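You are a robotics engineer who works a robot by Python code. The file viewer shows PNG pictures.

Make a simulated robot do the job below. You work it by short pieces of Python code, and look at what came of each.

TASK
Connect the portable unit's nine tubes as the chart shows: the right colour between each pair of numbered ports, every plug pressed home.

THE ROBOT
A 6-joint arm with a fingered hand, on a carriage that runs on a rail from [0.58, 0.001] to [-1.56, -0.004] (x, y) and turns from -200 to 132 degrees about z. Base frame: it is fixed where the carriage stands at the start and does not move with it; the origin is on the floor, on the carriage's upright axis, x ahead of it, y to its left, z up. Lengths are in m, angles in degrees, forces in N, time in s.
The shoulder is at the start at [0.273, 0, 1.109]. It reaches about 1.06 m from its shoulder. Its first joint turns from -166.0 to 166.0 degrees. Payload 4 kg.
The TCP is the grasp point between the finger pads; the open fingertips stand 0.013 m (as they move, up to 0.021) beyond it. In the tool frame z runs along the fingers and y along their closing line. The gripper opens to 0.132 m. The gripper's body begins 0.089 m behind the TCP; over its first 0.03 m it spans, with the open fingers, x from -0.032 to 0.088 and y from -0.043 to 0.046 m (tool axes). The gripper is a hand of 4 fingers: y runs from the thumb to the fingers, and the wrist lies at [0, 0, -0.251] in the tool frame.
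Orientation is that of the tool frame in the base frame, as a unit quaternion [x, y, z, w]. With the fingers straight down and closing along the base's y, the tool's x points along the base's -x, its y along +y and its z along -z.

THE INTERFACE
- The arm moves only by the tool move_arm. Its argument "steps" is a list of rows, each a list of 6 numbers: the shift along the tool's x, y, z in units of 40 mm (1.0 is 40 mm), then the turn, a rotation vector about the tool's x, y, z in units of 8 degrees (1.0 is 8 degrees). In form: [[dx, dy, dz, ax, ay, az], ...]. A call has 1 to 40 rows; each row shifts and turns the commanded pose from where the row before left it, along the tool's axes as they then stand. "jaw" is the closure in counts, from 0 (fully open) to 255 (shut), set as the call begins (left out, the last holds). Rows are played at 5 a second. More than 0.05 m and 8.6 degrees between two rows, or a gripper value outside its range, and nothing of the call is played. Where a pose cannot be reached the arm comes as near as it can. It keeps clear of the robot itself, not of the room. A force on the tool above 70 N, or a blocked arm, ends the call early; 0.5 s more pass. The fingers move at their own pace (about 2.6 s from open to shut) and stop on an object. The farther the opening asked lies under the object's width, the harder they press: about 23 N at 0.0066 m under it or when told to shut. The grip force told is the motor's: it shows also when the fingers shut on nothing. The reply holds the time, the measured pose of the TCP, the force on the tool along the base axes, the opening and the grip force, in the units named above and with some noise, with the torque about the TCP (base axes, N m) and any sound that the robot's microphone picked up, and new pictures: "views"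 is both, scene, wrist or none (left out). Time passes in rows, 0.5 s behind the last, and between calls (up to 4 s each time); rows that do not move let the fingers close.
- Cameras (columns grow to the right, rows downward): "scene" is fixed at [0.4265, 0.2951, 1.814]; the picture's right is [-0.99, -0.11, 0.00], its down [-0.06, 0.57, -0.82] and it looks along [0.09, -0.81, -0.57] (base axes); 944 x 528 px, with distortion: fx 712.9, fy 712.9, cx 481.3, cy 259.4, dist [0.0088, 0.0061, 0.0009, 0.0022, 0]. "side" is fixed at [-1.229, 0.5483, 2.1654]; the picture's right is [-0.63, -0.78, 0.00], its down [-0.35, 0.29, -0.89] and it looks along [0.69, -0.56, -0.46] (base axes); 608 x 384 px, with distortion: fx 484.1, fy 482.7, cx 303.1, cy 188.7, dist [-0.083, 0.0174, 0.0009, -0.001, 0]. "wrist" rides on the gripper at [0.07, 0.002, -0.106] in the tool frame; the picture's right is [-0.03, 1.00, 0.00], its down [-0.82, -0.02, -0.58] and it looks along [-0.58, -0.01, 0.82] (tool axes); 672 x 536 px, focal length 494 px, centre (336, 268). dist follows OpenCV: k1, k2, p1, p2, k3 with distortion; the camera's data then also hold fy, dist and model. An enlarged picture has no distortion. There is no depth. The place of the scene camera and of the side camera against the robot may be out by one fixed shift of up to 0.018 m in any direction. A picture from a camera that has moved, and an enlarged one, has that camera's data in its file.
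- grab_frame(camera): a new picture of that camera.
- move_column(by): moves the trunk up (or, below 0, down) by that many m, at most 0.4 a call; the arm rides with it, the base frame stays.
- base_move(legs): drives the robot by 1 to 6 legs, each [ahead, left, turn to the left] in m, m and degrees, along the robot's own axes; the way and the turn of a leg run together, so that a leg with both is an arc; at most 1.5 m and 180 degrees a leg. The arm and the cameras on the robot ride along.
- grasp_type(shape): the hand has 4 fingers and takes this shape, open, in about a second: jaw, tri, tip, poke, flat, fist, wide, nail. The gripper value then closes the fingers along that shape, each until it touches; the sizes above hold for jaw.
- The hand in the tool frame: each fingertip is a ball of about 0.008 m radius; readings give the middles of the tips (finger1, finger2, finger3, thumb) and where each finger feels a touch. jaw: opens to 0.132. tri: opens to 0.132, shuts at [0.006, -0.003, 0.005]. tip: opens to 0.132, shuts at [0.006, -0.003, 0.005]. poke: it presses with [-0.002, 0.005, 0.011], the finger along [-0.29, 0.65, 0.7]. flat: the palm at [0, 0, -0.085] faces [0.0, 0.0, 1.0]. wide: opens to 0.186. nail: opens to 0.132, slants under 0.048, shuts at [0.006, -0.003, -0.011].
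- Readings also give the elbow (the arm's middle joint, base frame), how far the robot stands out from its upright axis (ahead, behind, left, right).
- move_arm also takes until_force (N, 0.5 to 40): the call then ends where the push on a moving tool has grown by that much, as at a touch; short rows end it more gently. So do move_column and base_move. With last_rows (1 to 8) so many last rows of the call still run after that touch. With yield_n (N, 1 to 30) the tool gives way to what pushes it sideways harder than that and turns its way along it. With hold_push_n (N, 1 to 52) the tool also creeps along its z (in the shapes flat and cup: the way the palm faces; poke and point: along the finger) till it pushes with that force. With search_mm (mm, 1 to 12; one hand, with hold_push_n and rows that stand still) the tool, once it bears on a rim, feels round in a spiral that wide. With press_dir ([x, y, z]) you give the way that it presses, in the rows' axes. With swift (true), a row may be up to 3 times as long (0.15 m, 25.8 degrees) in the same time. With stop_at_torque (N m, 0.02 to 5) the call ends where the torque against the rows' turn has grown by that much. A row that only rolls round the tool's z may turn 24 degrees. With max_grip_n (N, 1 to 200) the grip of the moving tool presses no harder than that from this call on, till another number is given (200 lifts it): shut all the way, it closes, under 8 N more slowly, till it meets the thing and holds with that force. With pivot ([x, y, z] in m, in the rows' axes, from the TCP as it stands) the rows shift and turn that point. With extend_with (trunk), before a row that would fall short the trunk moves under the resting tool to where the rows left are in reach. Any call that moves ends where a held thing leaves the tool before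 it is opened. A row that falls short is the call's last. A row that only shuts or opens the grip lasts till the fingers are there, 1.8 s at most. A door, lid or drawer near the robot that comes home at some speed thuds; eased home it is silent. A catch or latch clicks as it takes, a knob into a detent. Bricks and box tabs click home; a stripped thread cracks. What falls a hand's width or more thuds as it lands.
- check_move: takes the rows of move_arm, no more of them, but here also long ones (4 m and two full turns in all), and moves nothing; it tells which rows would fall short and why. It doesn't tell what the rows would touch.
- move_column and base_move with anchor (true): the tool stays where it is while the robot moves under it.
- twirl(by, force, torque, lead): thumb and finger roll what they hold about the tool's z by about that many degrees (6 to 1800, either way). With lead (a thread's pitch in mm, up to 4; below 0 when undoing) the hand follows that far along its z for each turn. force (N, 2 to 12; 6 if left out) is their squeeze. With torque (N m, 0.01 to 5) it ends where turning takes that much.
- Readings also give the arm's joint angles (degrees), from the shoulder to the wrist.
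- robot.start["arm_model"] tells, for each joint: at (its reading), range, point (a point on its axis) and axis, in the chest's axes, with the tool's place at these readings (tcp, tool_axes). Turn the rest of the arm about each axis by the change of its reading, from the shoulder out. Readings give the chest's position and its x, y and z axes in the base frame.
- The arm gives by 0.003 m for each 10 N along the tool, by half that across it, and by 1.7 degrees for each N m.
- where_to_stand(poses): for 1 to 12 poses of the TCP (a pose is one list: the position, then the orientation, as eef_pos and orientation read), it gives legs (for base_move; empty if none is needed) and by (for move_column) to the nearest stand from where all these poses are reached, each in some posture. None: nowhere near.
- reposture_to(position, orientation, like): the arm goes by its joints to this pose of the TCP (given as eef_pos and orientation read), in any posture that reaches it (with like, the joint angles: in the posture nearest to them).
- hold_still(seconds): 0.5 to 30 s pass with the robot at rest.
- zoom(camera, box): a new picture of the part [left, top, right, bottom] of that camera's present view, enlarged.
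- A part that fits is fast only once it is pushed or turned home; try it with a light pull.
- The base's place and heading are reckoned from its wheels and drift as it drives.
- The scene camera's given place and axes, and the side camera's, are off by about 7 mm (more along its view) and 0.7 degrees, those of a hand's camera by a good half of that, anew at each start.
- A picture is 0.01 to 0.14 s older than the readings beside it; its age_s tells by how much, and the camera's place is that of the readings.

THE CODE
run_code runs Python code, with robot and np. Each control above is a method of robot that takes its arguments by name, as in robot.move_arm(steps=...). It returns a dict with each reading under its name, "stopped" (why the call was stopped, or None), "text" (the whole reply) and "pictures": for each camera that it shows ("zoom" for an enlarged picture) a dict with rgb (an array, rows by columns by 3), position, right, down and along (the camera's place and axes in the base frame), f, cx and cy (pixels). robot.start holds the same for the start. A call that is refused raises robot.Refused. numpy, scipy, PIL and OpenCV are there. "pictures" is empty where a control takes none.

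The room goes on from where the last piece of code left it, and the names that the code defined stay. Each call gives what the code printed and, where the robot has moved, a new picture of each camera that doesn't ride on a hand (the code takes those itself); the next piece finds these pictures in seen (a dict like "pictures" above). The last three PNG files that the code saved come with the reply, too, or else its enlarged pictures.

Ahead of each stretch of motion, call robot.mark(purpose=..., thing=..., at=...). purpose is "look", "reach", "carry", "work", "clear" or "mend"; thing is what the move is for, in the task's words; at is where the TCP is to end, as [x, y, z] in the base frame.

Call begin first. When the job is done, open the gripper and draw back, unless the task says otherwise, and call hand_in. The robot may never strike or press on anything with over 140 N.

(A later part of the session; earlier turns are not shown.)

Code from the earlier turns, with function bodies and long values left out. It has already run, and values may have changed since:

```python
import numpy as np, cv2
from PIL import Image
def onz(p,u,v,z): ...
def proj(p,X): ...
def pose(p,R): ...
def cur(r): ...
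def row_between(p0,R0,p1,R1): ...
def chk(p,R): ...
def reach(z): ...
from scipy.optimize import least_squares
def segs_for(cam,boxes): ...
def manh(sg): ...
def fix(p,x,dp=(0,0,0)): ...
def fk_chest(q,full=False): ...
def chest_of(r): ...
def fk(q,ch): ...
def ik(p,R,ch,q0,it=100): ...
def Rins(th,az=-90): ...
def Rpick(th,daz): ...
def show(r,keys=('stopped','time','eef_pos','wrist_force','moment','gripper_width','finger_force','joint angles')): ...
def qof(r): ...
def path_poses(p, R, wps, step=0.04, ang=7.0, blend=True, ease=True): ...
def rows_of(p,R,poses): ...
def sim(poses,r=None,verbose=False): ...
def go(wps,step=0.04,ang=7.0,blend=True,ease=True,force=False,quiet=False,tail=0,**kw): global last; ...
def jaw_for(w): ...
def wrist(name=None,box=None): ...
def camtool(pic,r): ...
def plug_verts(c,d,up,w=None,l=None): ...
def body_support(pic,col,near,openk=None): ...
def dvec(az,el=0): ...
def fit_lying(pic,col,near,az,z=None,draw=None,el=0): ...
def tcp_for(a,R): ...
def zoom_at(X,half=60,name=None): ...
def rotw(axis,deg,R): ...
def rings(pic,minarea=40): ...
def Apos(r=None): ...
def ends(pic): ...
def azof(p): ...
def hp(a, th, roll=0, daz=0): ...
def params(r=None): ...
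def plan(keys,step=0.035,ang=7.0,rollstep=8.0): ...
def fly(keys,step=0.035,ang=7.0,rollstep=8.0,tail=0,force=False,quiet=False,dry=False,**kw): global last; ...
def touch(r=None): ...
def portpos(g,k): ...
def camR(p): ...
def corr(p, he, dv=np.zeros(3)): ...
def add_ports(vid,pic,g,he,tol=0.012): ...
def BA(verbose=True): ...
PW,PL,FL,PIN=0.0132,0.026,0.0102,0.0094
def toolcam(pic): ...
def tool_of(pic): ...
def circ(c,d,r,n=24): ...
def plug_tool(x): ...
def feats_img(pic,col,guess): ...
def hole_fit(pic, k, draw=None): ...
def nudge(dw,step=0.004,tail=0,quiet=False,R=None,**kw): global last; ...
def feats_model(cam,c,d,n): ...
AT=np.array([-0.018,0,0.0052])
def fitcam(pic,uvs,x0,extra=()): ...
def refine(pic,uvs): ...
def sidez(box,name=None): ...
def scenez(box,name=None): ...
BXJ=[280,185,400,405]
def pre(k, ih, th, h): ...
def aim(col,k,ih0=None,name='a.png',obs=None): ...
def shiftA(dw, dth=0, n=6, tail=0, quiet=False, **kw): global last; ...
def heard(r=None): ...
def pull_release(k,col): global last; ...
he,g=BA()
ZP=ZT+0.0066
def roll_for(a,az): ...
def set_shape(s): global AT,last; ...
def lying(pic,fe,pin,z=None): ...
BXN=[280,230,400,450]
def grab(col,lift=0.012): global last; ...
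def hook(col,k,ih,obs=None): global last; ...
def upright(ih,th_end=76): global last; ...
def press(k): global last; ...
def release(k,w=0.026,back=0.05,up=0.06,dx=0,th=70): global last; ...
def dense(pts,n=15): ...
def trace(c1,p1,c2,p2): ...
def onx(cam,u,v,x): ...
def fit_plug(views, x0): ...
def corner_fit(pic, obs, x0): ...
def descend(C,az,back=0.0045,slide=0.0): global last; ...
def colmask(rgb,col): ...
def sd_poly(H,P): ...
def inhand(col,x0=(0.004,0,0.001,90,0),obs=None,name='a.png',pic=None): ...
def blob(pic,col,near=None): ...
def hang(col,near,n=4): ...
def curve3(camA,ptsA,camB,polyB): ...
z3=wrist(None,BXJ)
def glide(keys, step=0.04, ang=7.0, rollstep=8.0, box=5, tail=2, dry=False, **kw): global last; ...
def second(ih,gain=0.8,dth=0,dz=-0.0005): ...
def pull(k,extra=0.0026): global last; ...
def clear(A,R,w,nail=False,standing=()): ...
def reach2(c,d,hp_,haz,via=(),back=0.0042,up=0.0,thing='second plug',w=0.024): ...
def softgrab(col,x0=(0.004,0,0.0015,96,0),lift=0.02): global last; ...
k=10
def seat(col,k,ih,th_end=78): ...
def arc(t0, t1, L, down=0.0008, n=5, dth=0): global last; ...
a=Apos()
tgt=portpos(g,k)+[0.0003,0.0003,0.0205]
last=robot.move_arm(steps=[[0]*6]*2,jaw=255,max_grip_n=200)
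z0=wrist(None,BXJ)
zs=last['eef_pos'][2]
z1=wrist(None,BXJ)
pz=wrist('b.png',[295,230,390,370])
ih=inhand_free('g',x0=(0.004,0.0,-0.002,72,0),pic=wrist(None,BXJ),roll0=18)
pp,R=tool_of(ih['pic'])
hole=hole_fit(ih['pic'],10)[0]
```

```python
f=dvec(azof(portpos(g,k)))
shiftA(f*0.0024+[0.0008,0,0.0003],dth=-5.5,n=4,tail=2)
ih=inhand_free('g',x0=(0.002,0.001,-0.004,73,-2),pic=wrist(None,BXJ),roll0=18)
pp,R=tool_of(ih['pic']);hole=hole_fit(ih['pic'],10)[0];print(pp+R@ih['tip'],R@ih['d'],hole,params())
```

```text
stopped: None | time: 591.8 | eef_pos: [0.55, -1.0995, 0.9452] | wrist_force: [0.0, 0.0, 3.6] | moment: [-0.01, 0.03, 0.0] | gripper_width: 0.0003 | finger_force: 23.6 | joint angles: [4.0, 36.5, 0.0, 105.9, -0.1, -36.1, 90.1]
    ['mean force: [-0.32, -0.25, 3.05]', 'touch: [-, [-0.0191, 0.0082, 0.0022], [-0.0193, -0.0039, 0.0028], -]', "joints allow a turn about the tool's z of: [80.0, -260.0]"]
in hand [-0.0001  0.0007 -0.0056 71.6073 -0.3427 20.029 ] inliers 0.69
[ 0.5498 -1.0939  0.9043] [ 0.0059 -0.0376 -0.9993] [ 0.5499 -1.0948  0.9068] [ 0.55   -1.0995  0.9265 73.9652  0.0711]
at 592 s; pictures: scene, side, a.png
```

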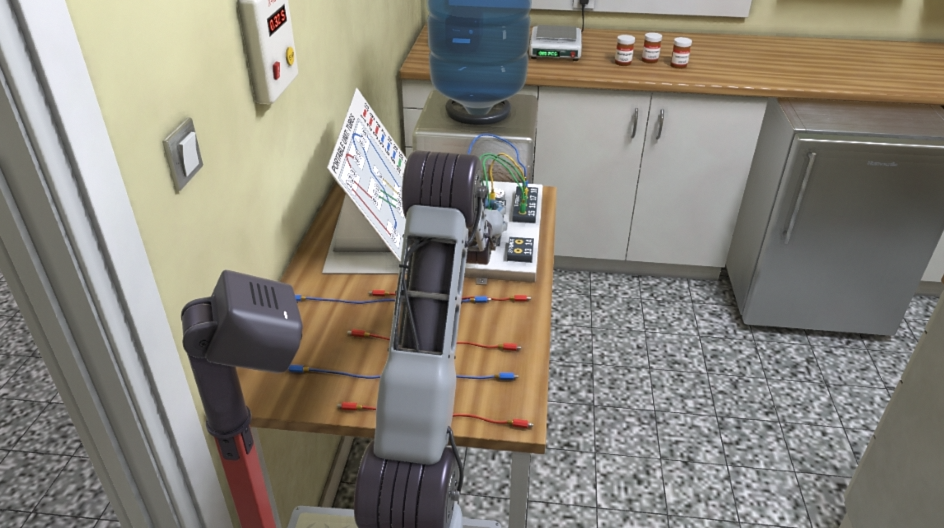

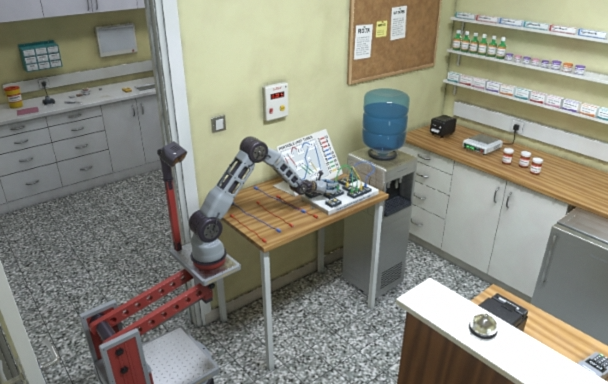

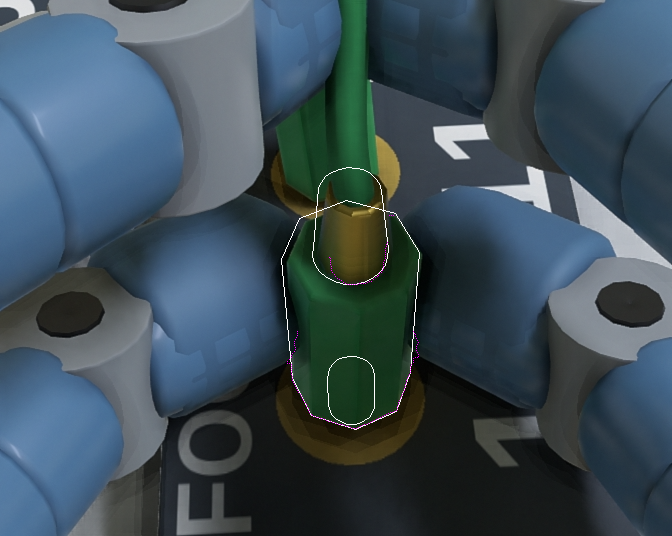

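```python
def standing(pic,hole,fe,front,rr=0.0071):
    cam=corr(pic,he);tow=np.array(cam['position'])-hole;tow[2]=0;tow/=np.linalg.norm(tow)
    def f(x):
        u=np.array([x[1],x[2],1.]);u/=np.linalg.norm(u);b=hole-[0,0,0.003]+u*(0.003+x[0]);t=tow-u*(tow@u)
        return np.r_[proj(cam,b+u*(PL+FL))[0]-fe,proj(cam,b+t*rr)[0][1]-front]
    s=least_squares(f,[0.002,0,0],x_scale=[1e-3,0.02,0.02]);print('gap',round(s.x[0],4),'top leans (x,y) deg',np.degrees(s.x[1:]).round(1));return s.x
pz=wrist('b.png',BXJ);standing(ih['pic'],hole,(352,198),428)
# reference: plug 11 when it was seated
```

```text
gap 0.0068 top leans (x,y) deg [-0.7  4. ]
at 592 s; pictures: b.png
```

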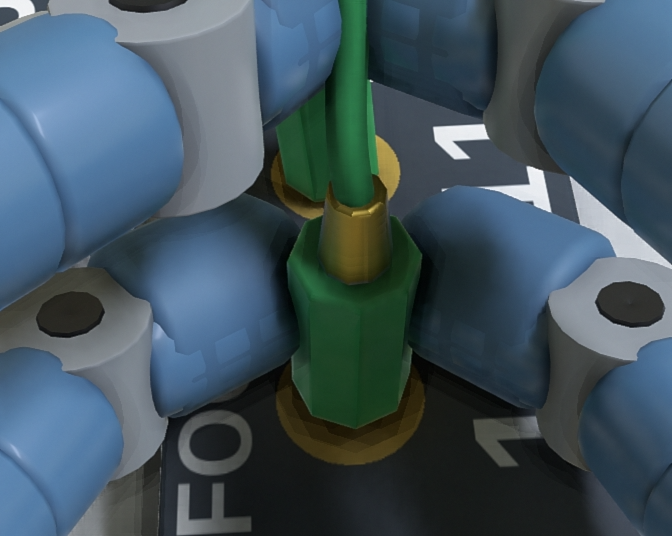

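```python
Image.fromarray(z3['rgb']).save('a.png')
print(hole_fit(z3,11),hole_fit(pz,10))
m=colmask(z3['rgb'],'g');col_=m[:,340:356].mean(1)>0.5;print(np.nonzero(col_)[0].max())
h11=hole_fit(z3,11)[0]
if h11 is not None: standing(z3,h11,(350,146),np.nonzero(col_)[0].max()+0.5,rr=0.0066)
```

```text
(None, None, 10) (array([ 0.5499, -1.0948,  0.9068]), np.float64(0.009206115043965832), 38)
397
at 592 s; pictures: a.png
```

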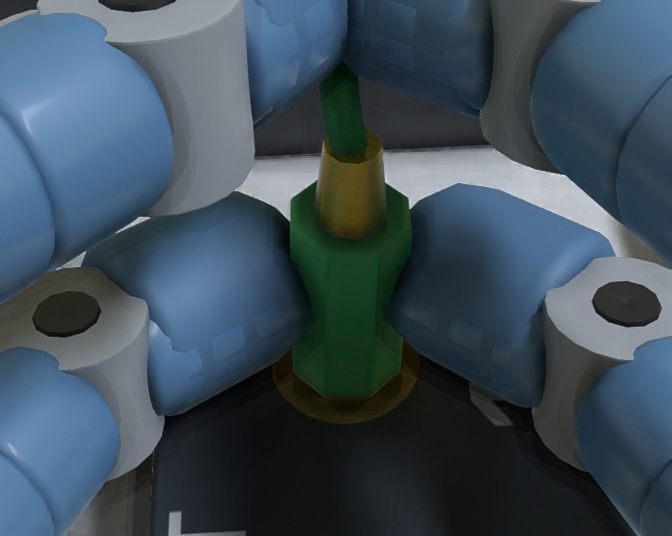

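```python
def hole_near(pic,uv):
    cam=corr(pic,he);q=onz(cam,*uv,0.9068);t=q-np.array(cam['position']);t[2]=0;return q+t/np.linalg.norm(t)*0.00915
h11=hole_near(z3,(346,422));print(h11);standing(z3,h11,(352,146),397.5,rr=0.0066)
h10=hole_near(pz,(351,464));print(h10);standing(pz,h10,(354,197),428)
```

```text
[ 0.5496 -1.1322  0.9068]
gap 0.0019 top leans (x,y) deg [-1.5  2.4]
[ 0.5499 -1.0948  0.9068]
gap 0.0067 top leans (x,y) deg [-1.   3.8]
at 592 s; pictures: none, as the robot has not moved
```

```python
robot.mark(purpose='work',thing='green plug into port 10',at=(np.array(last['eef_pos'])-[0,0,0.005]).tolist())
z0=wrist(None,BXJ);zs=last['eef_pos'][2]
nudge([0,-0.0004,-0.0145],step=0.0016,tail=2,until_force=22);z1=wrist(None,BXJ);print('went',zs-last['eef_pos'][2],heard())
Image.fromarray(np.concatenate([q['rgb'][:,130:540] for q in(z0,z1)],1)).save('a.png')
```

```text
stopped: None | time: 594.5 | eef_pos: [0.5516, -1.1009, 0.9387] | wrist_force: [-0.2, -2.1, 18.0] | moment: [0.02, 0.06, -0.03] | gripper_width: 0.0003 | finger_force: 22.2 | joint angles: [3.9, 37.5, 0.0, 105.7, 0.1, -37.3, 89.8]
    ['mean force: [0.79, -2.52, 18.76]', 'touch: [-, [-0.0195, 0.0076, 0.0032], [-0.0186, -0.0038, 0.002], -]', "joints allow a turn about the tool's z of: [80.0, -260.0]", 'heard: snap']
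went 0.006500000000000061 ['heard: snap']
at 595 s; pictures: scene, side, a.png
```

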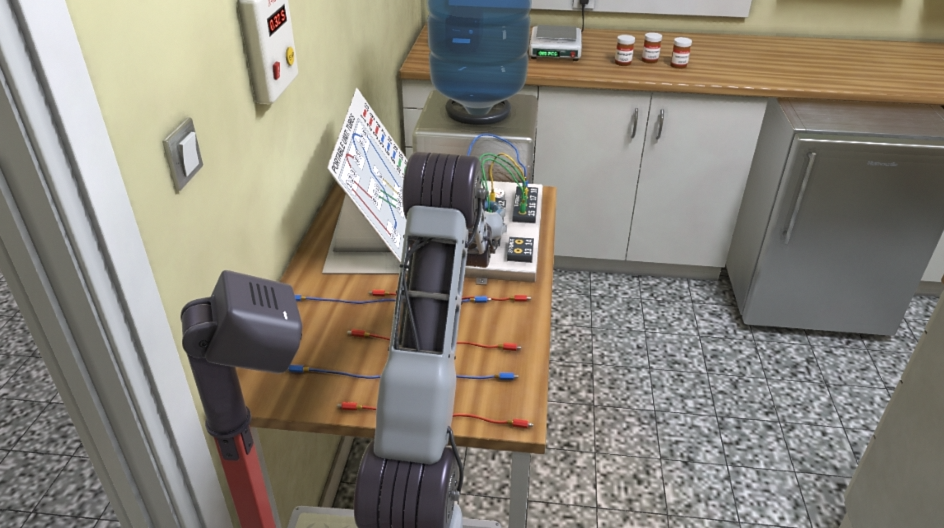

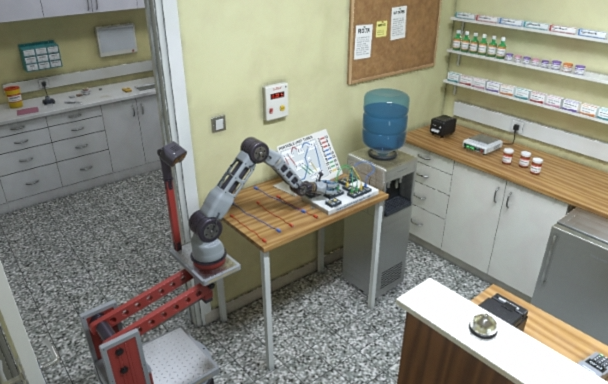

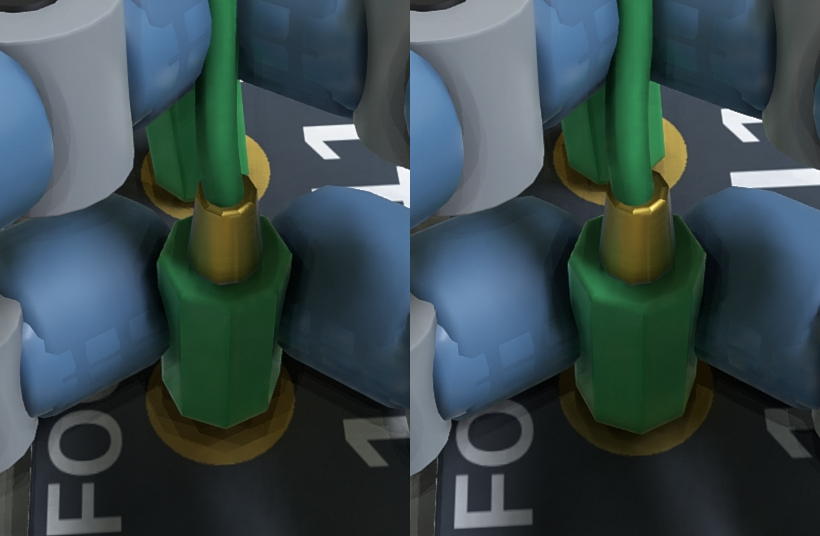

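```python
if pull(10,extra=0.001):
    pz=wrist('b.png',BXJ)
    robot.mark(purpose='clear',thing='green plug in port 10',at=hp([0.54,-0.99,1.01],52)[0].tolist())
    nudge([0,0,-0.001],jaw=jaw_for(0.032),tail=2,quiet=True);a=Apos();f=dvec(azof(a))
    fly([(a-f*0.03+[0,0,0.008],74,0),([0.54,-0.99,1.01],52,0)],step=0.022,tail=1)
    s3=sidez([305,155,385,215],'c.png');sc=scenez([280,270,560,440]);p=wrist('a.png')
```

```text
pull -0.53 rose 0.0023 [] None
stopped: None | time: 599.1 | eef_pos: [0.5377, -0.996, 1.0271] | wrist_force: [0.3, 0.4, -0.3] | moment: [0.0, -0.02, 0.0] | gripper_width: 0.0317 | finger_force: 0.1 | joint angles: [5.4, 16.2, 0.0, 109.4, 0.4, 2.1, 89.5]
    ["joints allow a turn about the tool's z of: [110.0, -280.0]"]
at 599 s; pictures: scene, side, b.png, c.png, a.png
```

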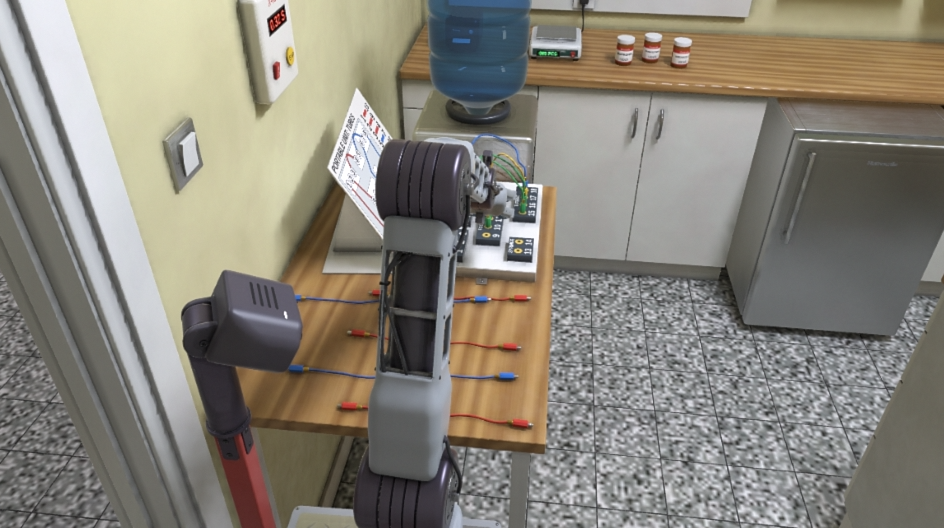

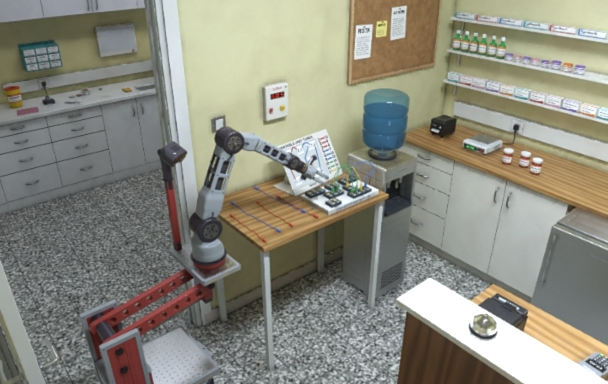

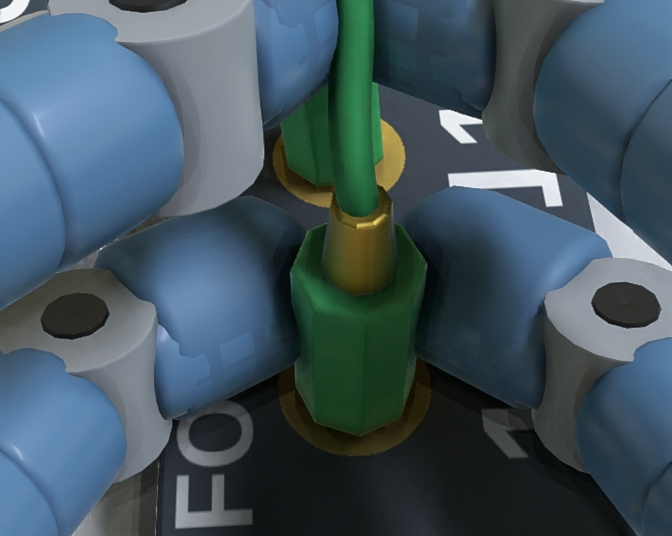

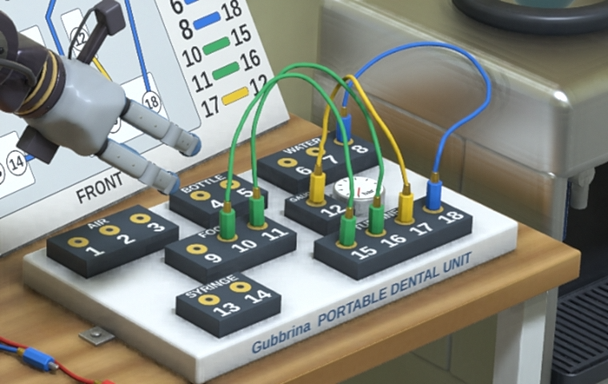

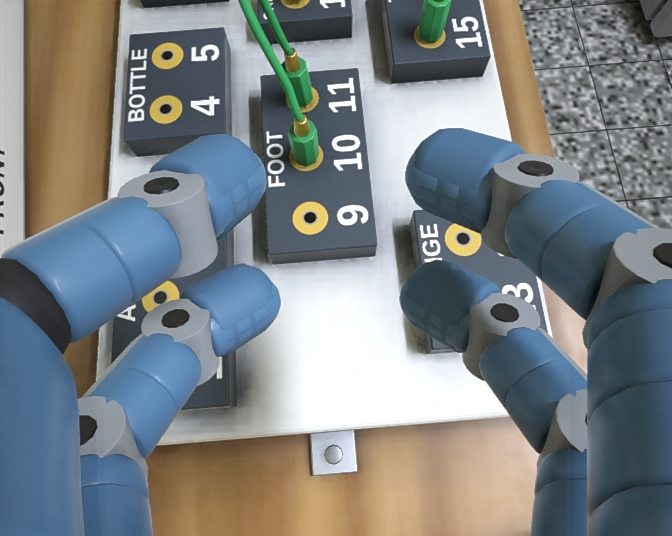

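```python
C=np.array([0.468,-0.652,ZP]);az=183
rl=roll_for(C,az);print(rl)
Apre=C+[0.006,0,0.055]
robot.mark(purpose='reach',thing='blue tube, first plug',at=(Apre+[0.018,0,-0.0105]).tolist())
set_shape('nail')
keys=[([0.515,-0.85,1.01],26,-42),(Apre+[0.006,-0.03,0.033],3,rl+8),(Apre,0,rl)]
fly(keys,step=0.04,tail=2,jaw=jaw_for(0.016))
p=wrist('a.png')
```

```text
-108.8409716313153
stopped: None | time: 604.0 | eef_pos: [0.4906, -0.651, 0.9122] | wrist_force: [0.1, 0.6, 0.1] | moment: [0.0, -0.01, 0.0] | gripper_width: 0.015 | finger_force: 0.1 | joint angles: [16.8, 1.6, 0.0, 132.0, 0.2, 46.8, -19.3]
    ['mean force: [0.04, 0.31, -0.05]', "joints allow a turn about the tool's z of: [190.0, -150.0]"]
at 604 s; pictures: scene, side, a.png
```

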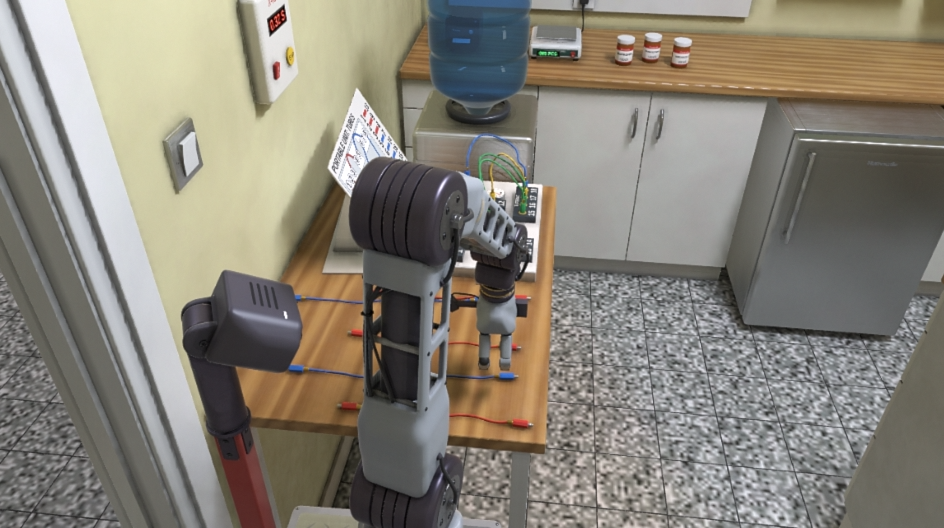

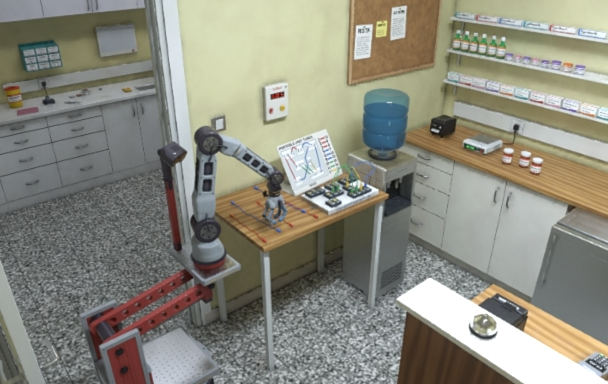

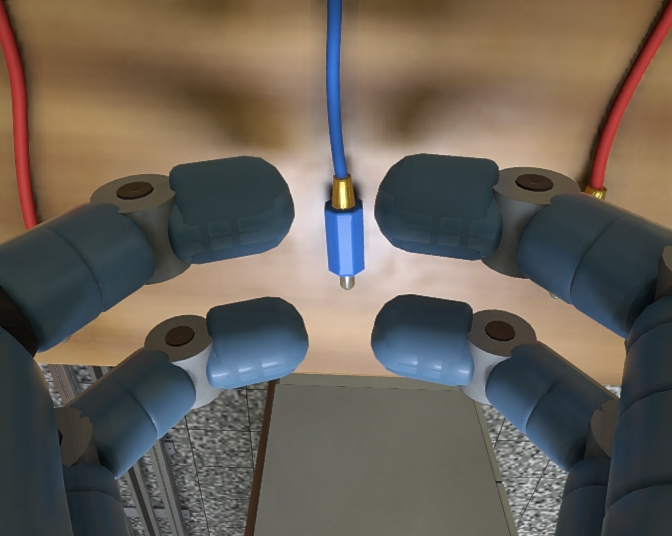

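```python
C,az=lying(p,(342,178),(347.5,283.5))
descend(C,az,back=0.005)
pz=wrist('b.png',BXN)
d=np.array([np.cos(np.radians(az)),np.sin(np.radians(az)),0]);e=C-Apos();print('ahead',e@d,'side',np.cross(d,e)[2])
if Apos()[2]<0.869 and 0.0025<e@d<0.0075:
    robot.mark(purpose='carry',thing='blue tube',at=(np.array(last['eef_pos'])+[0,0,0.012]).tolist())
    grab('b');ih=inhand('b',x0=(0.005,0,0.001,90,0))
```

```text
plug [ 0.4678 -0.6532  0.8663] az 185.7 len 0.0426 (0.043)
err [-0.0009  0.     -0.0011]
stopped: stopped in row 6: the force on the tool changed by as much as was asked; the commanded pose now lies on the row's line, as far along as the tool got | time: 607.0 | eef_pos: [0.4909, -0.6494, 0.8578] | wrist_force: [-0.2, 0.2, 1.2] | moment: [0.0, -0.05, 0.02] | gripper_width: 0.0155 | finger_force: 0.0 | joint angles: [16.6, 7.3, 0.0, 136.3, -0.2, 36.5, -20.3]
    ['touch: [-, -, -, [0.0176, -0.0148, -0.0031]]', "joints allow a turn about the tool's z of: [190.0, -150.0]", "stopped in row 6: the force on the tool changed by as much as was asked; the commanded pose now lies on the row's line, as far along as the tool got"]
[ 0.473  -0.6511  0.8684]
ahead 0.005432967542432862 side 0.0015300302069081381
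stopped: None | time: 608.7 | eef_pos: [0.4909, -0.6496, 0.858] | wrist_force: [-0.1, 0.0, 0.6] | moment: [0.0, -0.04, -0.02] | gripper_width: 0.0012 | finger_force: 23.1 | joint angles: [16.6, 7.3, 0.0, 136.2, -0.2, 36.5, -20.3]
    ['mean force: [0.21, 0.33, 3.03]', 'touch: [-, [-0.0181, 0.0063, -0.0119], [-0.0173, -0.0066, -0.0118], [0.0187, -0.008, -0.0025]]', "joints allow a turn about the tool's z of: [190.0, -150.0]"]
stopped: None | time: 609.8 | eef_pos: [0.4917, -0.6512, 0.8688] | wrist_force: [0.1, 0.1, -0.4] | moment: [0.03, -0.02, 0.01] | gripper_width: 0.001 | finger_force: 22.7 | joint angles: [16.6, 6.0, 0.0, 135.5, -0.3, 38.4, -20.2]
    ['mean force: [-0.13, 0.47, -0.28]', 'touch: [-, [-0.018, 0.0056, -0.0121], [-0.0177, -0.0066, -0.0116], -]', "joints allow a turn about the tool's z of: [190.0, -150.0]"]
[[0.0176, 0.006, -0.0111], [-0.0178, 0.0114, -0.0123], [-0.0177, -0.0123, -0.012], [0.0191, -0.0078, -0.0103]] [ 0.4738 -0.6529  0.8794]
in hand [ 0.007  -0.0014  0.0008 87.4128 -0.2732  0.6711] inliers 0.83
at 610 s; pictures: scene, side, b.png, a.png
```

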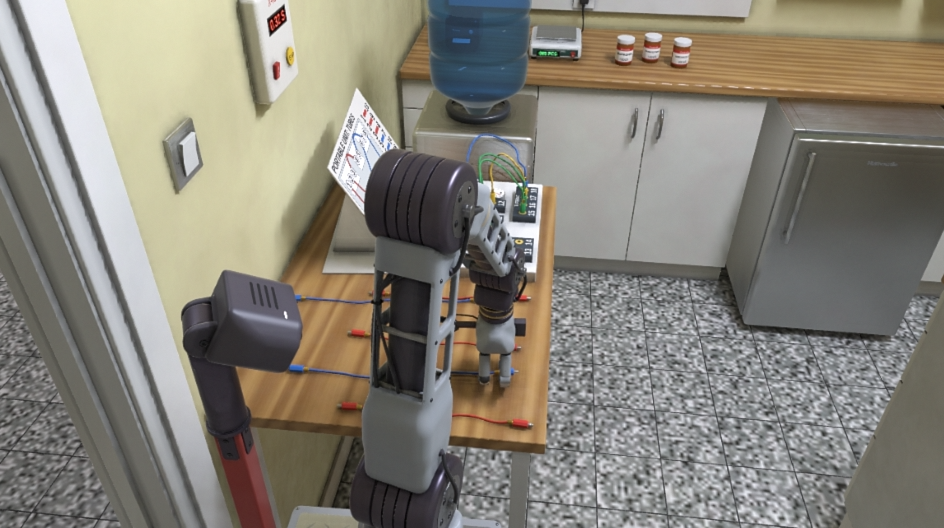

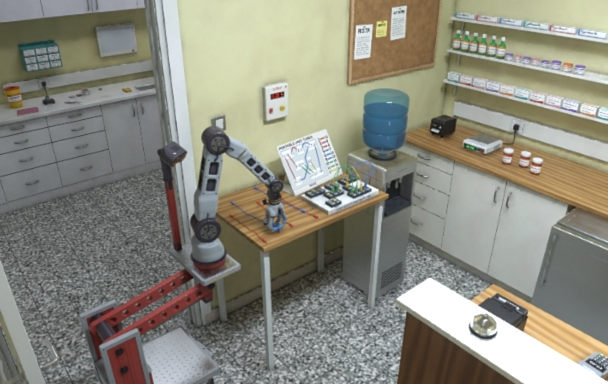

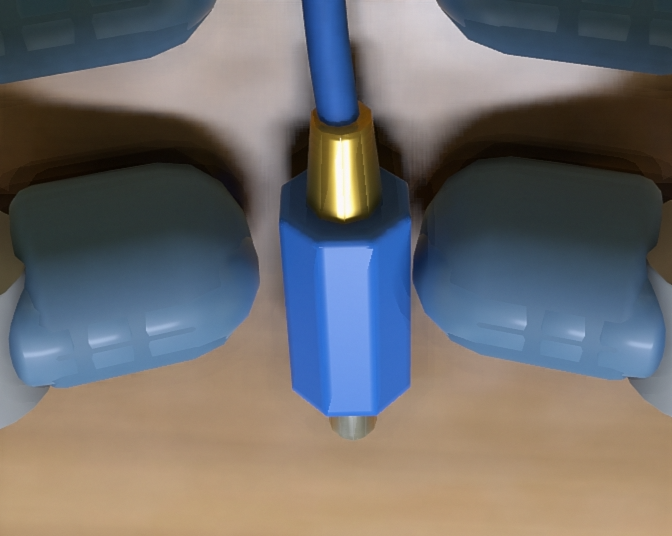

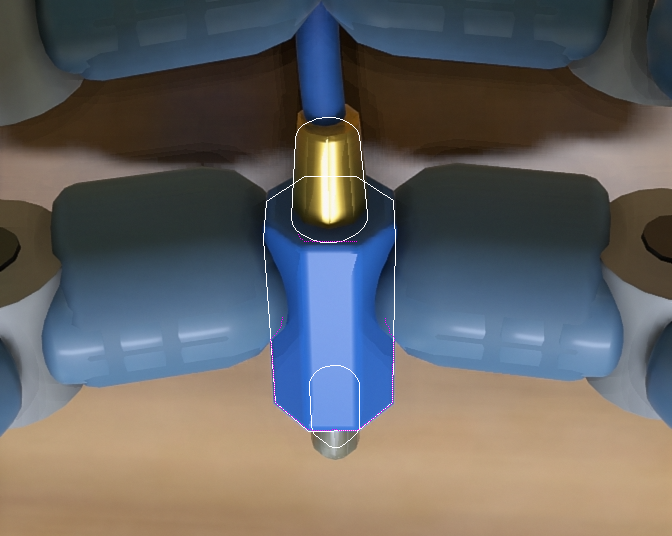

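```python
ih=dict(x=np.array([0.006,-0.0013,0.001,91,0]))
keys=[([0.51,-0.652,1.0],0,-95),([0.63,-0.65,1.14],5,-62),([0.73,-0.665,1.235],12,-28),([0.70,-0.76,1.282],25,10),([0.585,-0.94,1.265],40,45)]
glide(keys,step=0.036,dry=True)
robot.mark(purpose='carry',thing='blue tube to port 7',at=hp(*keys[-1])[0].tolist())
glide(keys,step=0.036,jaw=255)
s3=sidez([270,100,390,230],'c.png');p=wrist('a.png')
```

```text
32 []
[[   0.475   -0.653    0.886    0.061 -109.671   16.32     5.134  135.323   -0.258   39.484  -19.356]
 [   0.482   -0.653    0.916    0.036 -106.161   15.163    1.718  133.3     -0.077   44.95   -16.069]
 [   0.499   -0.652    0.969    0.047  -99.236   12.421   -3.243  129.131    0.      54.064   -9.238]
 [   0.527   -0.652    1.023    0.529  -90.24     7.871   -7.374  124.239    0.      62.607   -0.242]
 [   0.564   -0.651    1.072    1.843  -79.774    1.618  -10.359  119.245    0.      69.271   10.224]
 [   0.607   -0.65     1.117    3.851  -68.168   -5.564  -12.029  113.773    0.      74.405   21.83 ]
 [   0.654   -0.652    1.16     6.175  -55.648  -12.872  -12.016  107.282    0.      78.559   34.352]
 [   0.697   -0.657    1.199    8.806  -42.414  -18.825  -10.584  100.142    0.      81.636   47.587]
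 [   0.722   -0.667    1.231   11.98   -28.93   -21.305   -8.932   93.937    0.      83.015   61.071]
 [   0.724   -0.688    1.255   15.838  -15.63   -19.931   -7.538   89.306    0.001   82.394   74.37 ]
 [   0.714   -0.72     1.272   20.252   -2.747  -16.537   -5.796   85.659    0.002   79.884   87.251]
 [   0.699   -0.759    1.28    24.785    9.342  -12.717   -3.651   83.126    0.002   75.739   99.339]
 [   0.677   -0.804    1.281   29.196   20.484   -8.583   -1.135   81.481    0.003   70.458  110.481]
 [   0.645   -0.854    1.278   33.528   30.807   -4.077    2.224   79.678    0.003   64.57   120.804]
 [   0.611   -0.904    1.271   37.414   39.491   -0.011    6.26    77.358    0.003   58.968  129.488]
 [   0.589   -0.934    1.266   39.57    44.112    2.121    8.932   75.668    0.004   55.831  134.109]]
stopped: None | time: 617.9 | eef_pos: [0.574, -0.9542, 1.2653] | wrist_force: [-0.1, -0.3, -0.6] | moment: [0.0, -0.01, -0.03] | gripper_width: 0.0005 | finger_force: 22.5 | joint angles: [2.7, 9.4, 0.0, 75.4, 0.4, 55.2, 134.4]
    ['mean force: [-0.41, 0.19, -0.74]', 'touch: [-, [-0.0187, 0.0064, -0.0122], [-0.0178, -0.0074, -0.0122], -]', "joints allow a turn about the tool's z of: [30.0, -300.0]"]
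at 619 s; pictures: scene, side, c.png, a.png
```

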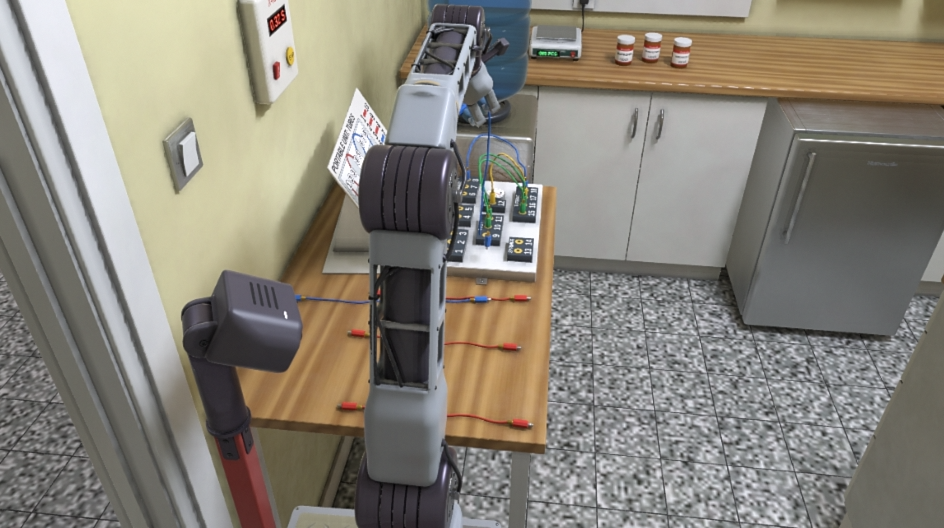

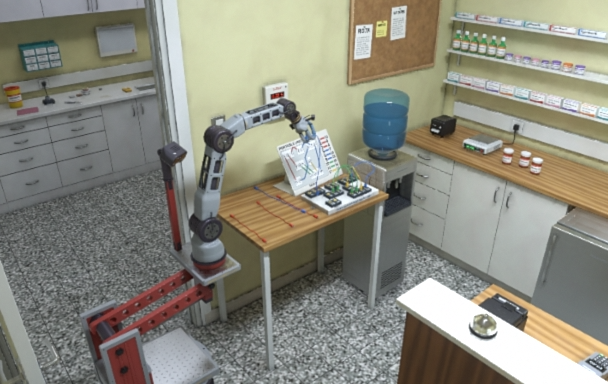

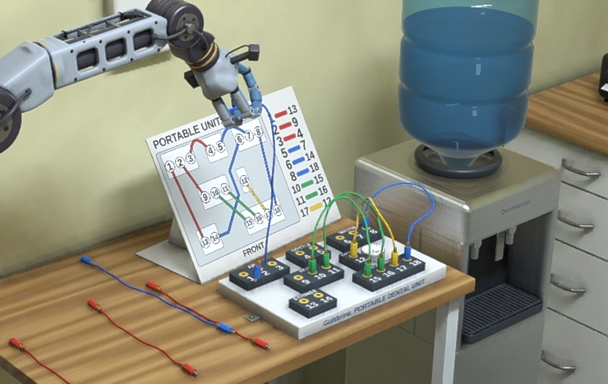

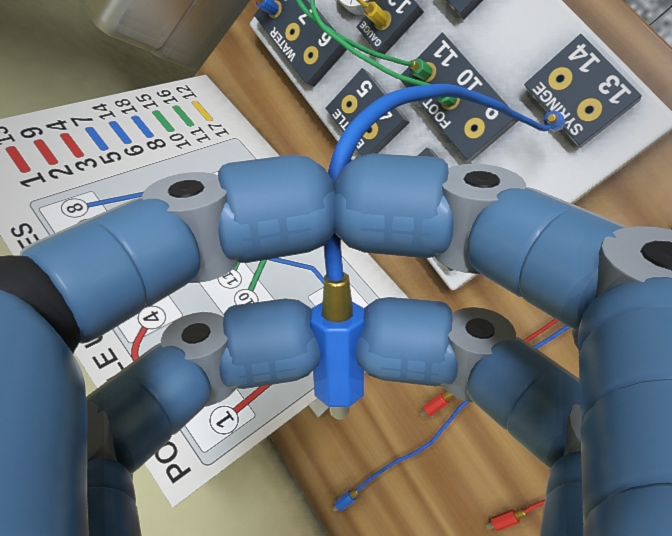

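```python
last=robot.hold_still(seconds=18)
ih=inhand('b',x0=ih['x'],name='b.png')
X=hang('b',np.array([0.535,-0.99,0.94]),n=4)
```

```text
in hand [ 0.0065 -0.0014  0.0019 92.7959 -0.0964  1.8652] inliers 0.86
[[229. 225.]
 [220. 227.]
 [218. 226.]
 [217. 225.]] [[451. 275.]
 [454. 265.]
 [458. 263.]
 [462. 261.]]
(array([ 0.5409, -0.9849,  0.9349]), [0.0038, 0.0038]) [-0.0461 -0.0473 -0.3303]
at 649 s; pictures: scene, side, b.png, c.png, a.png
```

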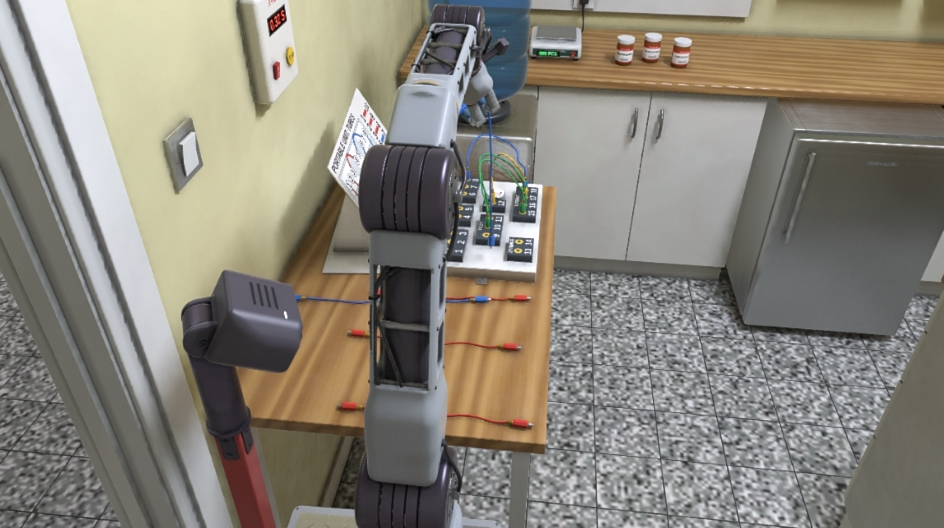

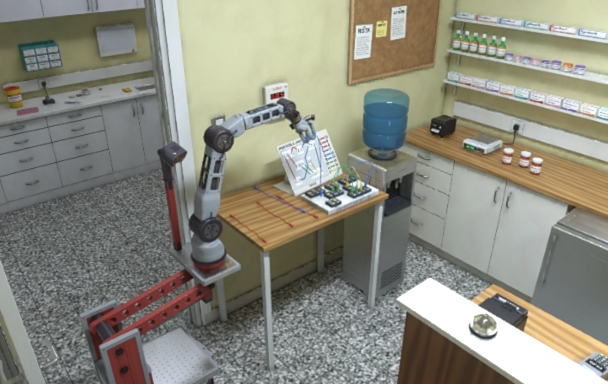

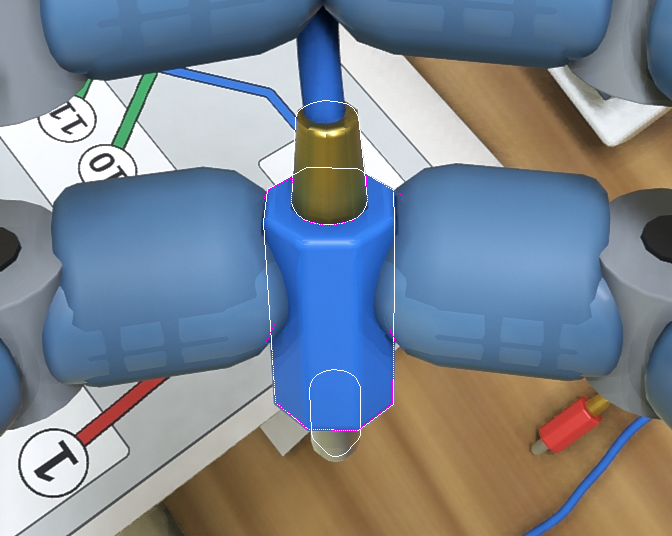

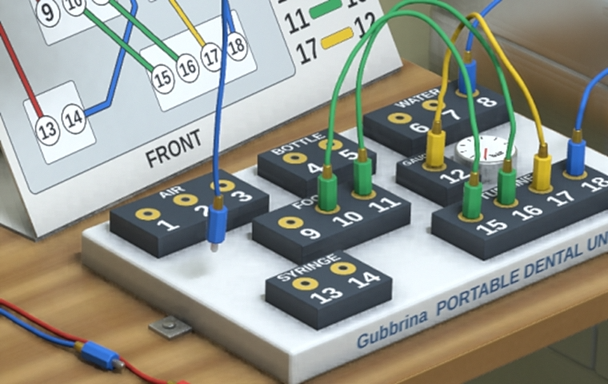

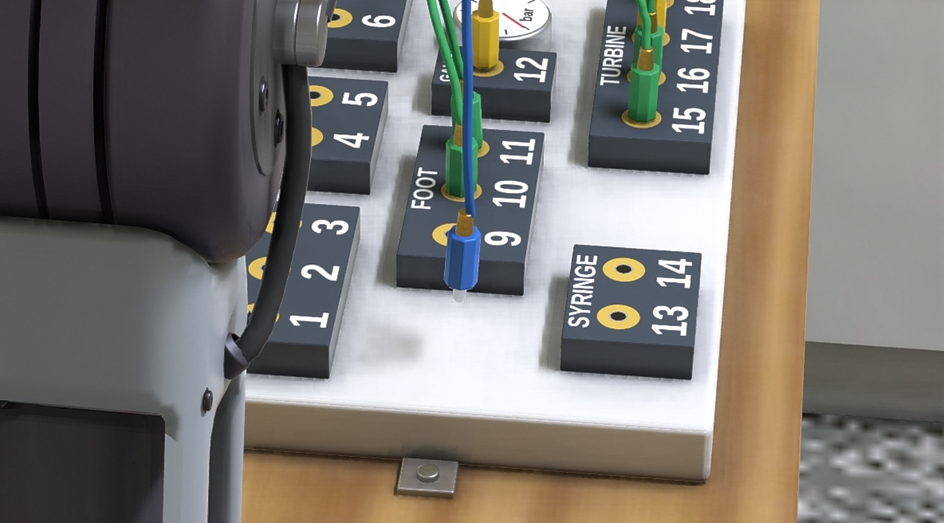

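```python
k=7;apre=pre(k,ih,78,0.011);print(apre)
keys=[([0.595,-0.99,1.21],47,43),([0.66,-1.06,1.14],58,38),([0.675,-1.16,1.05],70,25),([0.645,-1.238,0.975],77,6),(apre,78,0)]
fly([([0.581,-0.945,1.238],40,45)]+keys,dry=True)
robot.mark(purpose='carry',thing='blue plug to port 7',at=hp(apre,78)[0].tolist())
fly([([0.581,-0.945,1.238],40,45)],step=0.008,tail=0,quiet=True)
fly(keys,step=0.022,tail=2,jaw=255)
s3=sidez([305,160,385,220],'c.png');sc=scenez([440,170,560,290],'b.png')
ih=aim('b',k,ih)
```

```text
[ 0.625  -1.2794  0.9462]
16 []
[[  3.   9.  78.   0.  52. 135.]
 [  2.  13.  83.   0.  37. 133.]
 [ -2.  16.  87.   0.  23. 130.]
 [ -4.  22.  88.   0.  10. 127.]
 [ -4.  30.  86.  -0.  -2. 120.]
 [ -4.  39.  81.  -0. -12. 111.]
 [ -3.  48.  74.  -0. -18.  99.]
 [ -1.  57.  62.  -0. -17.  91.]] [ -1.  59.  59.  -0. -16.  90.]
stopped: None | time: 656.2 | eef_pos: [0.6269, -1.2932, 0.9623] | wrist_force: [0.5, 0.5, -0.3] | moment: [0.02, 0.06, -0.01] | gripper_width: 0.0004 | finger_force: 23.0 | joint angles: [-0.9, 58.9, 0.0, 59.4, 0.5, -16.1, 89.6]
    ['mean force: [0.52, 0.11, -0.19]', 'touch: [-, [-0.018, 0.006, -0.0118], [-0.0177, -0.0065, -0.0121], -]', "joints allow a turn about the tool's z of: [80.0, -260.0]"]
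in hand [ 0.0067 -0.0014  0.0025 92.9628 -0.0238  2.6123] inliers 0.7
hole [ 0.6271 -1.2748  0.9068] r 0.00911 56 grid [ 0.6262 -1.2738  0.9068] | tip [ 0.6275 -1.2726  0.9173] dir [-0.0096  0.2596 -0.9656] | hole-tip [-0.0004 -0.0022 -0.0106] | pose [ 0.6269 -1.2919  0.9615]
at 656 s; pictures: scene, side, c.png, b.png, a.png
```

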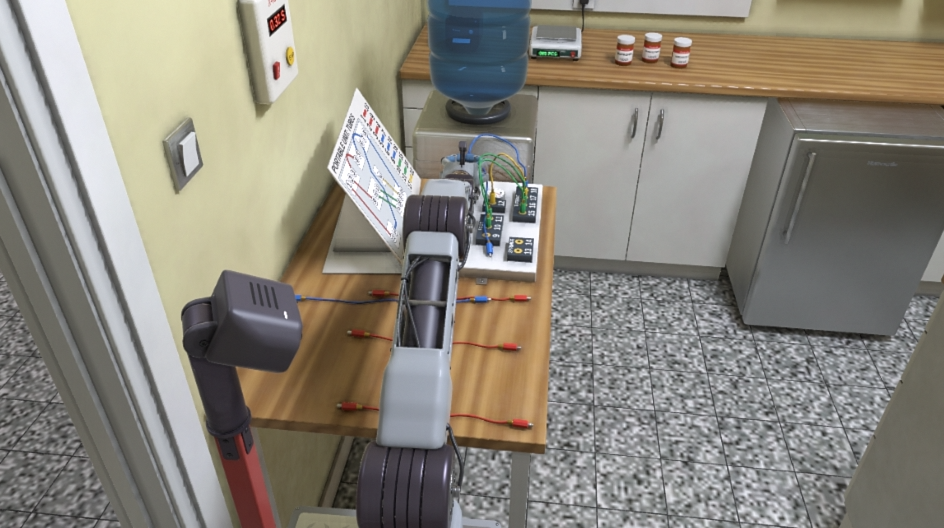

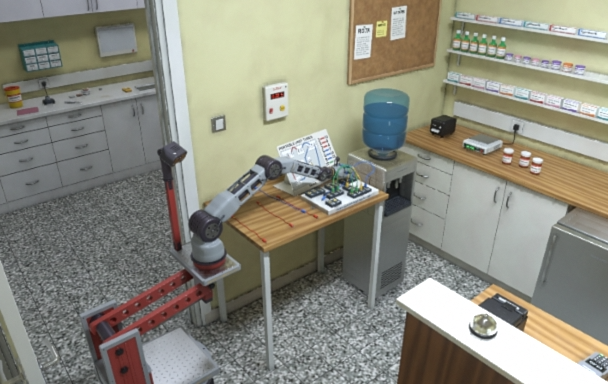

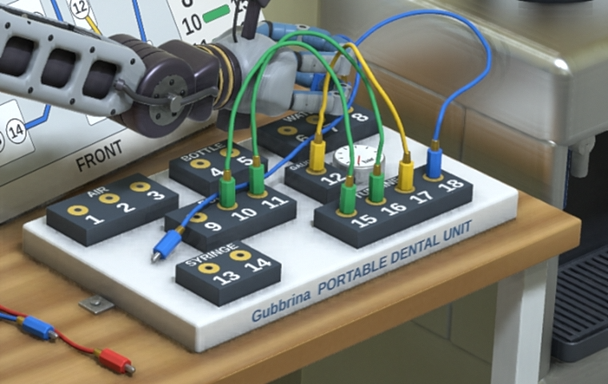

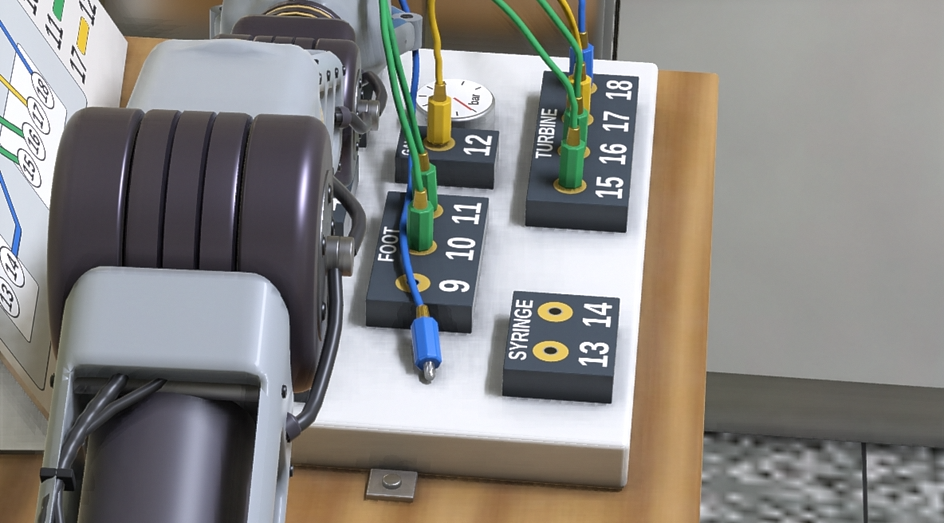

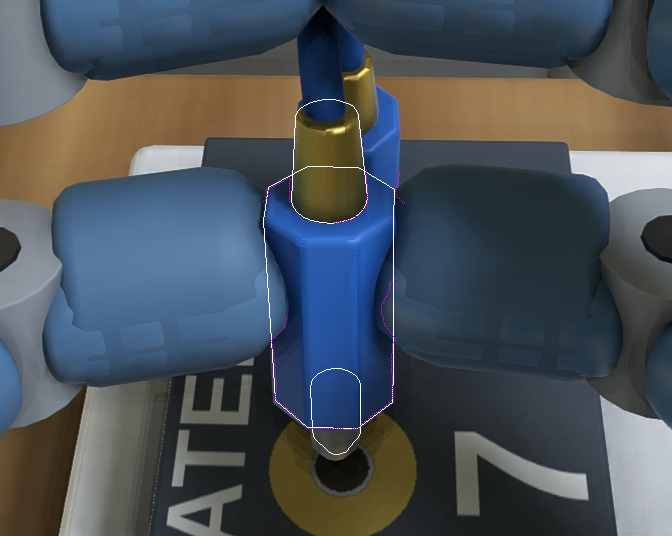

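```python
def press(k,depth=0.0175):
    global last
    bx=BXJ if AT[2]>0 else BXN
    robot.mark(purpose='work',thing=f'plug into port {k}',at=(np.array(last['eef_pos'])-[0,0,0.008]).tolist())
    F=np.array(last['mean force']);rel=np.clip(np.array([F[0],F[1],0])*0.0003,-0.001,0.001)
    nudge(rel,tail=2,jaw=255,max_grip_n=6,quiet=True);print(touch(),last['finger_force'])
    last=robot.move_arm(steps=[[0]*6],jaw=255,max_grip_n=200);print(touch(),last['finger_force'])
    z0=wrist(None,bx);zs=last['eef_pos'][2]
    if not touch(): Image.fromarray(z0['rgb']).save('a.png');return False
    nudge([0,0,-depth],step=0.0017,tail=2,until_force=21);snap=any('snap' in h for h in heard())
    z1=wrist(None,bx);print('went',round(zs-last['eef_pos'][2],4),'snap',snap)
    Image.fromarray(np.concatenate([q['rgb'][:,130:540] for q in(z0,z1)],1)).save('a.png')
    return snap
ih=seat('b',k,ih,th_end=78)
```

```text
in hand [ 0.0069 -0.0014  0.0027 93.2553 -0.1254  2.6698] inliers 0.7
hole [ 0.6259 -1.2744  0.9068] r 0.00906 57 grid [ 0.6262 -1.2738  0.9068] | tip [ 0.6258 -1.2763  0.9101] dir [-0.0082  0.2652 -0.9641] | hole-tip [ 0.0001  0.0019 -0.0033] | pose [ 0.6251 -1.2956  0.9544]
stopped: stopped in row 8: the force on the tool changed by as much as was asked; the commanded pose now lies on the row's line, as far along as the tool got | time: 660.0 | eef_pos: [0.6267, -1.2949, 0.947] | wrist_force: [-0.8, -0.7, 0.7] | moment: [-0.02, 0.02, 0.0] | gripper_width: 0.0004 | finger_force: 22.9 | joint angles: [-0.9, 60.4, 0.0, 58.5, 0.4, -16.8, 89.7]
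    ['touch: [-, [-0.0184, 0.0064, -0.012], [-0.0176, -0.0069, -0.0124], -]', "joints allow a turn about the tool's z of: [80.0, -260.0]", "stopped in row 8: the force on the tool changed by as much as was asked; the commanded pose now lies on the row's line, as far along as the tool got"]
in hand [ 0.0061 -0.0013  0.0019 91.3105  0.3475  1.3779] inliers 0.73
hole [ 0.6255 -1.2727  0.9068] r 0.0091 48 grid [ 0.6262 -1.2738  0.9068] | tip [ 0.6256 -1.2745  0.903 ] dir [-0.0161  0.2311 -0.9728] | hole-tip [-0.0001  0.0018  0.0038] | pose [ 0.6253 -1.2933  0.9466]
depth 0.003759225329846294
stopped: None | time: 663.1 | eef_pos: [0.6258, -1.2875, 0.9473] | wrist_force: [0.2, -1.1, 2.6] | moment: [0.01, -0.04, -0.01] | gripper_width: 0.0071 | finger_force: 0.1 | joint angles: [-0.9, 59.3, 0.0, 60.9, 0.3, -18.1, 89.8]
    ['mean force: [0.11, -0.96, 2.61]', 'touch: [-, [-0.0183, 0.0057, -0.0102], [-0.0184, -0.0058, -0.011], -]', "joints allow a turn about the tool's z of: [80.0, -260.0]"]
[[0.0183, 0.0102, -0.0109], [-0.0178, 0.0121, -0.0105], [-0.0186, -0.0118, -0.0108], [0.0191, -0.0119, -0.0109]]
in hand [ 0.0054 -0.0009  0.0031 80.6729 -0.4534  1.7837] inliers 0.82
hole [ 0.6277 -1.2737  0.9068] r 0.00912 42 grid [ 0.6262 -1.2738  0.9068] | tip [ 0.6278 -1.2752  0.9031] dir [ 0.0072  0.0466 -0.9989] | hole-tip [-0.      0.0015  0.0037] | pose [ 0.6271 -1.2874  0.9465]
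at 663 s; pictures: scene, side, b.png, a.png
```

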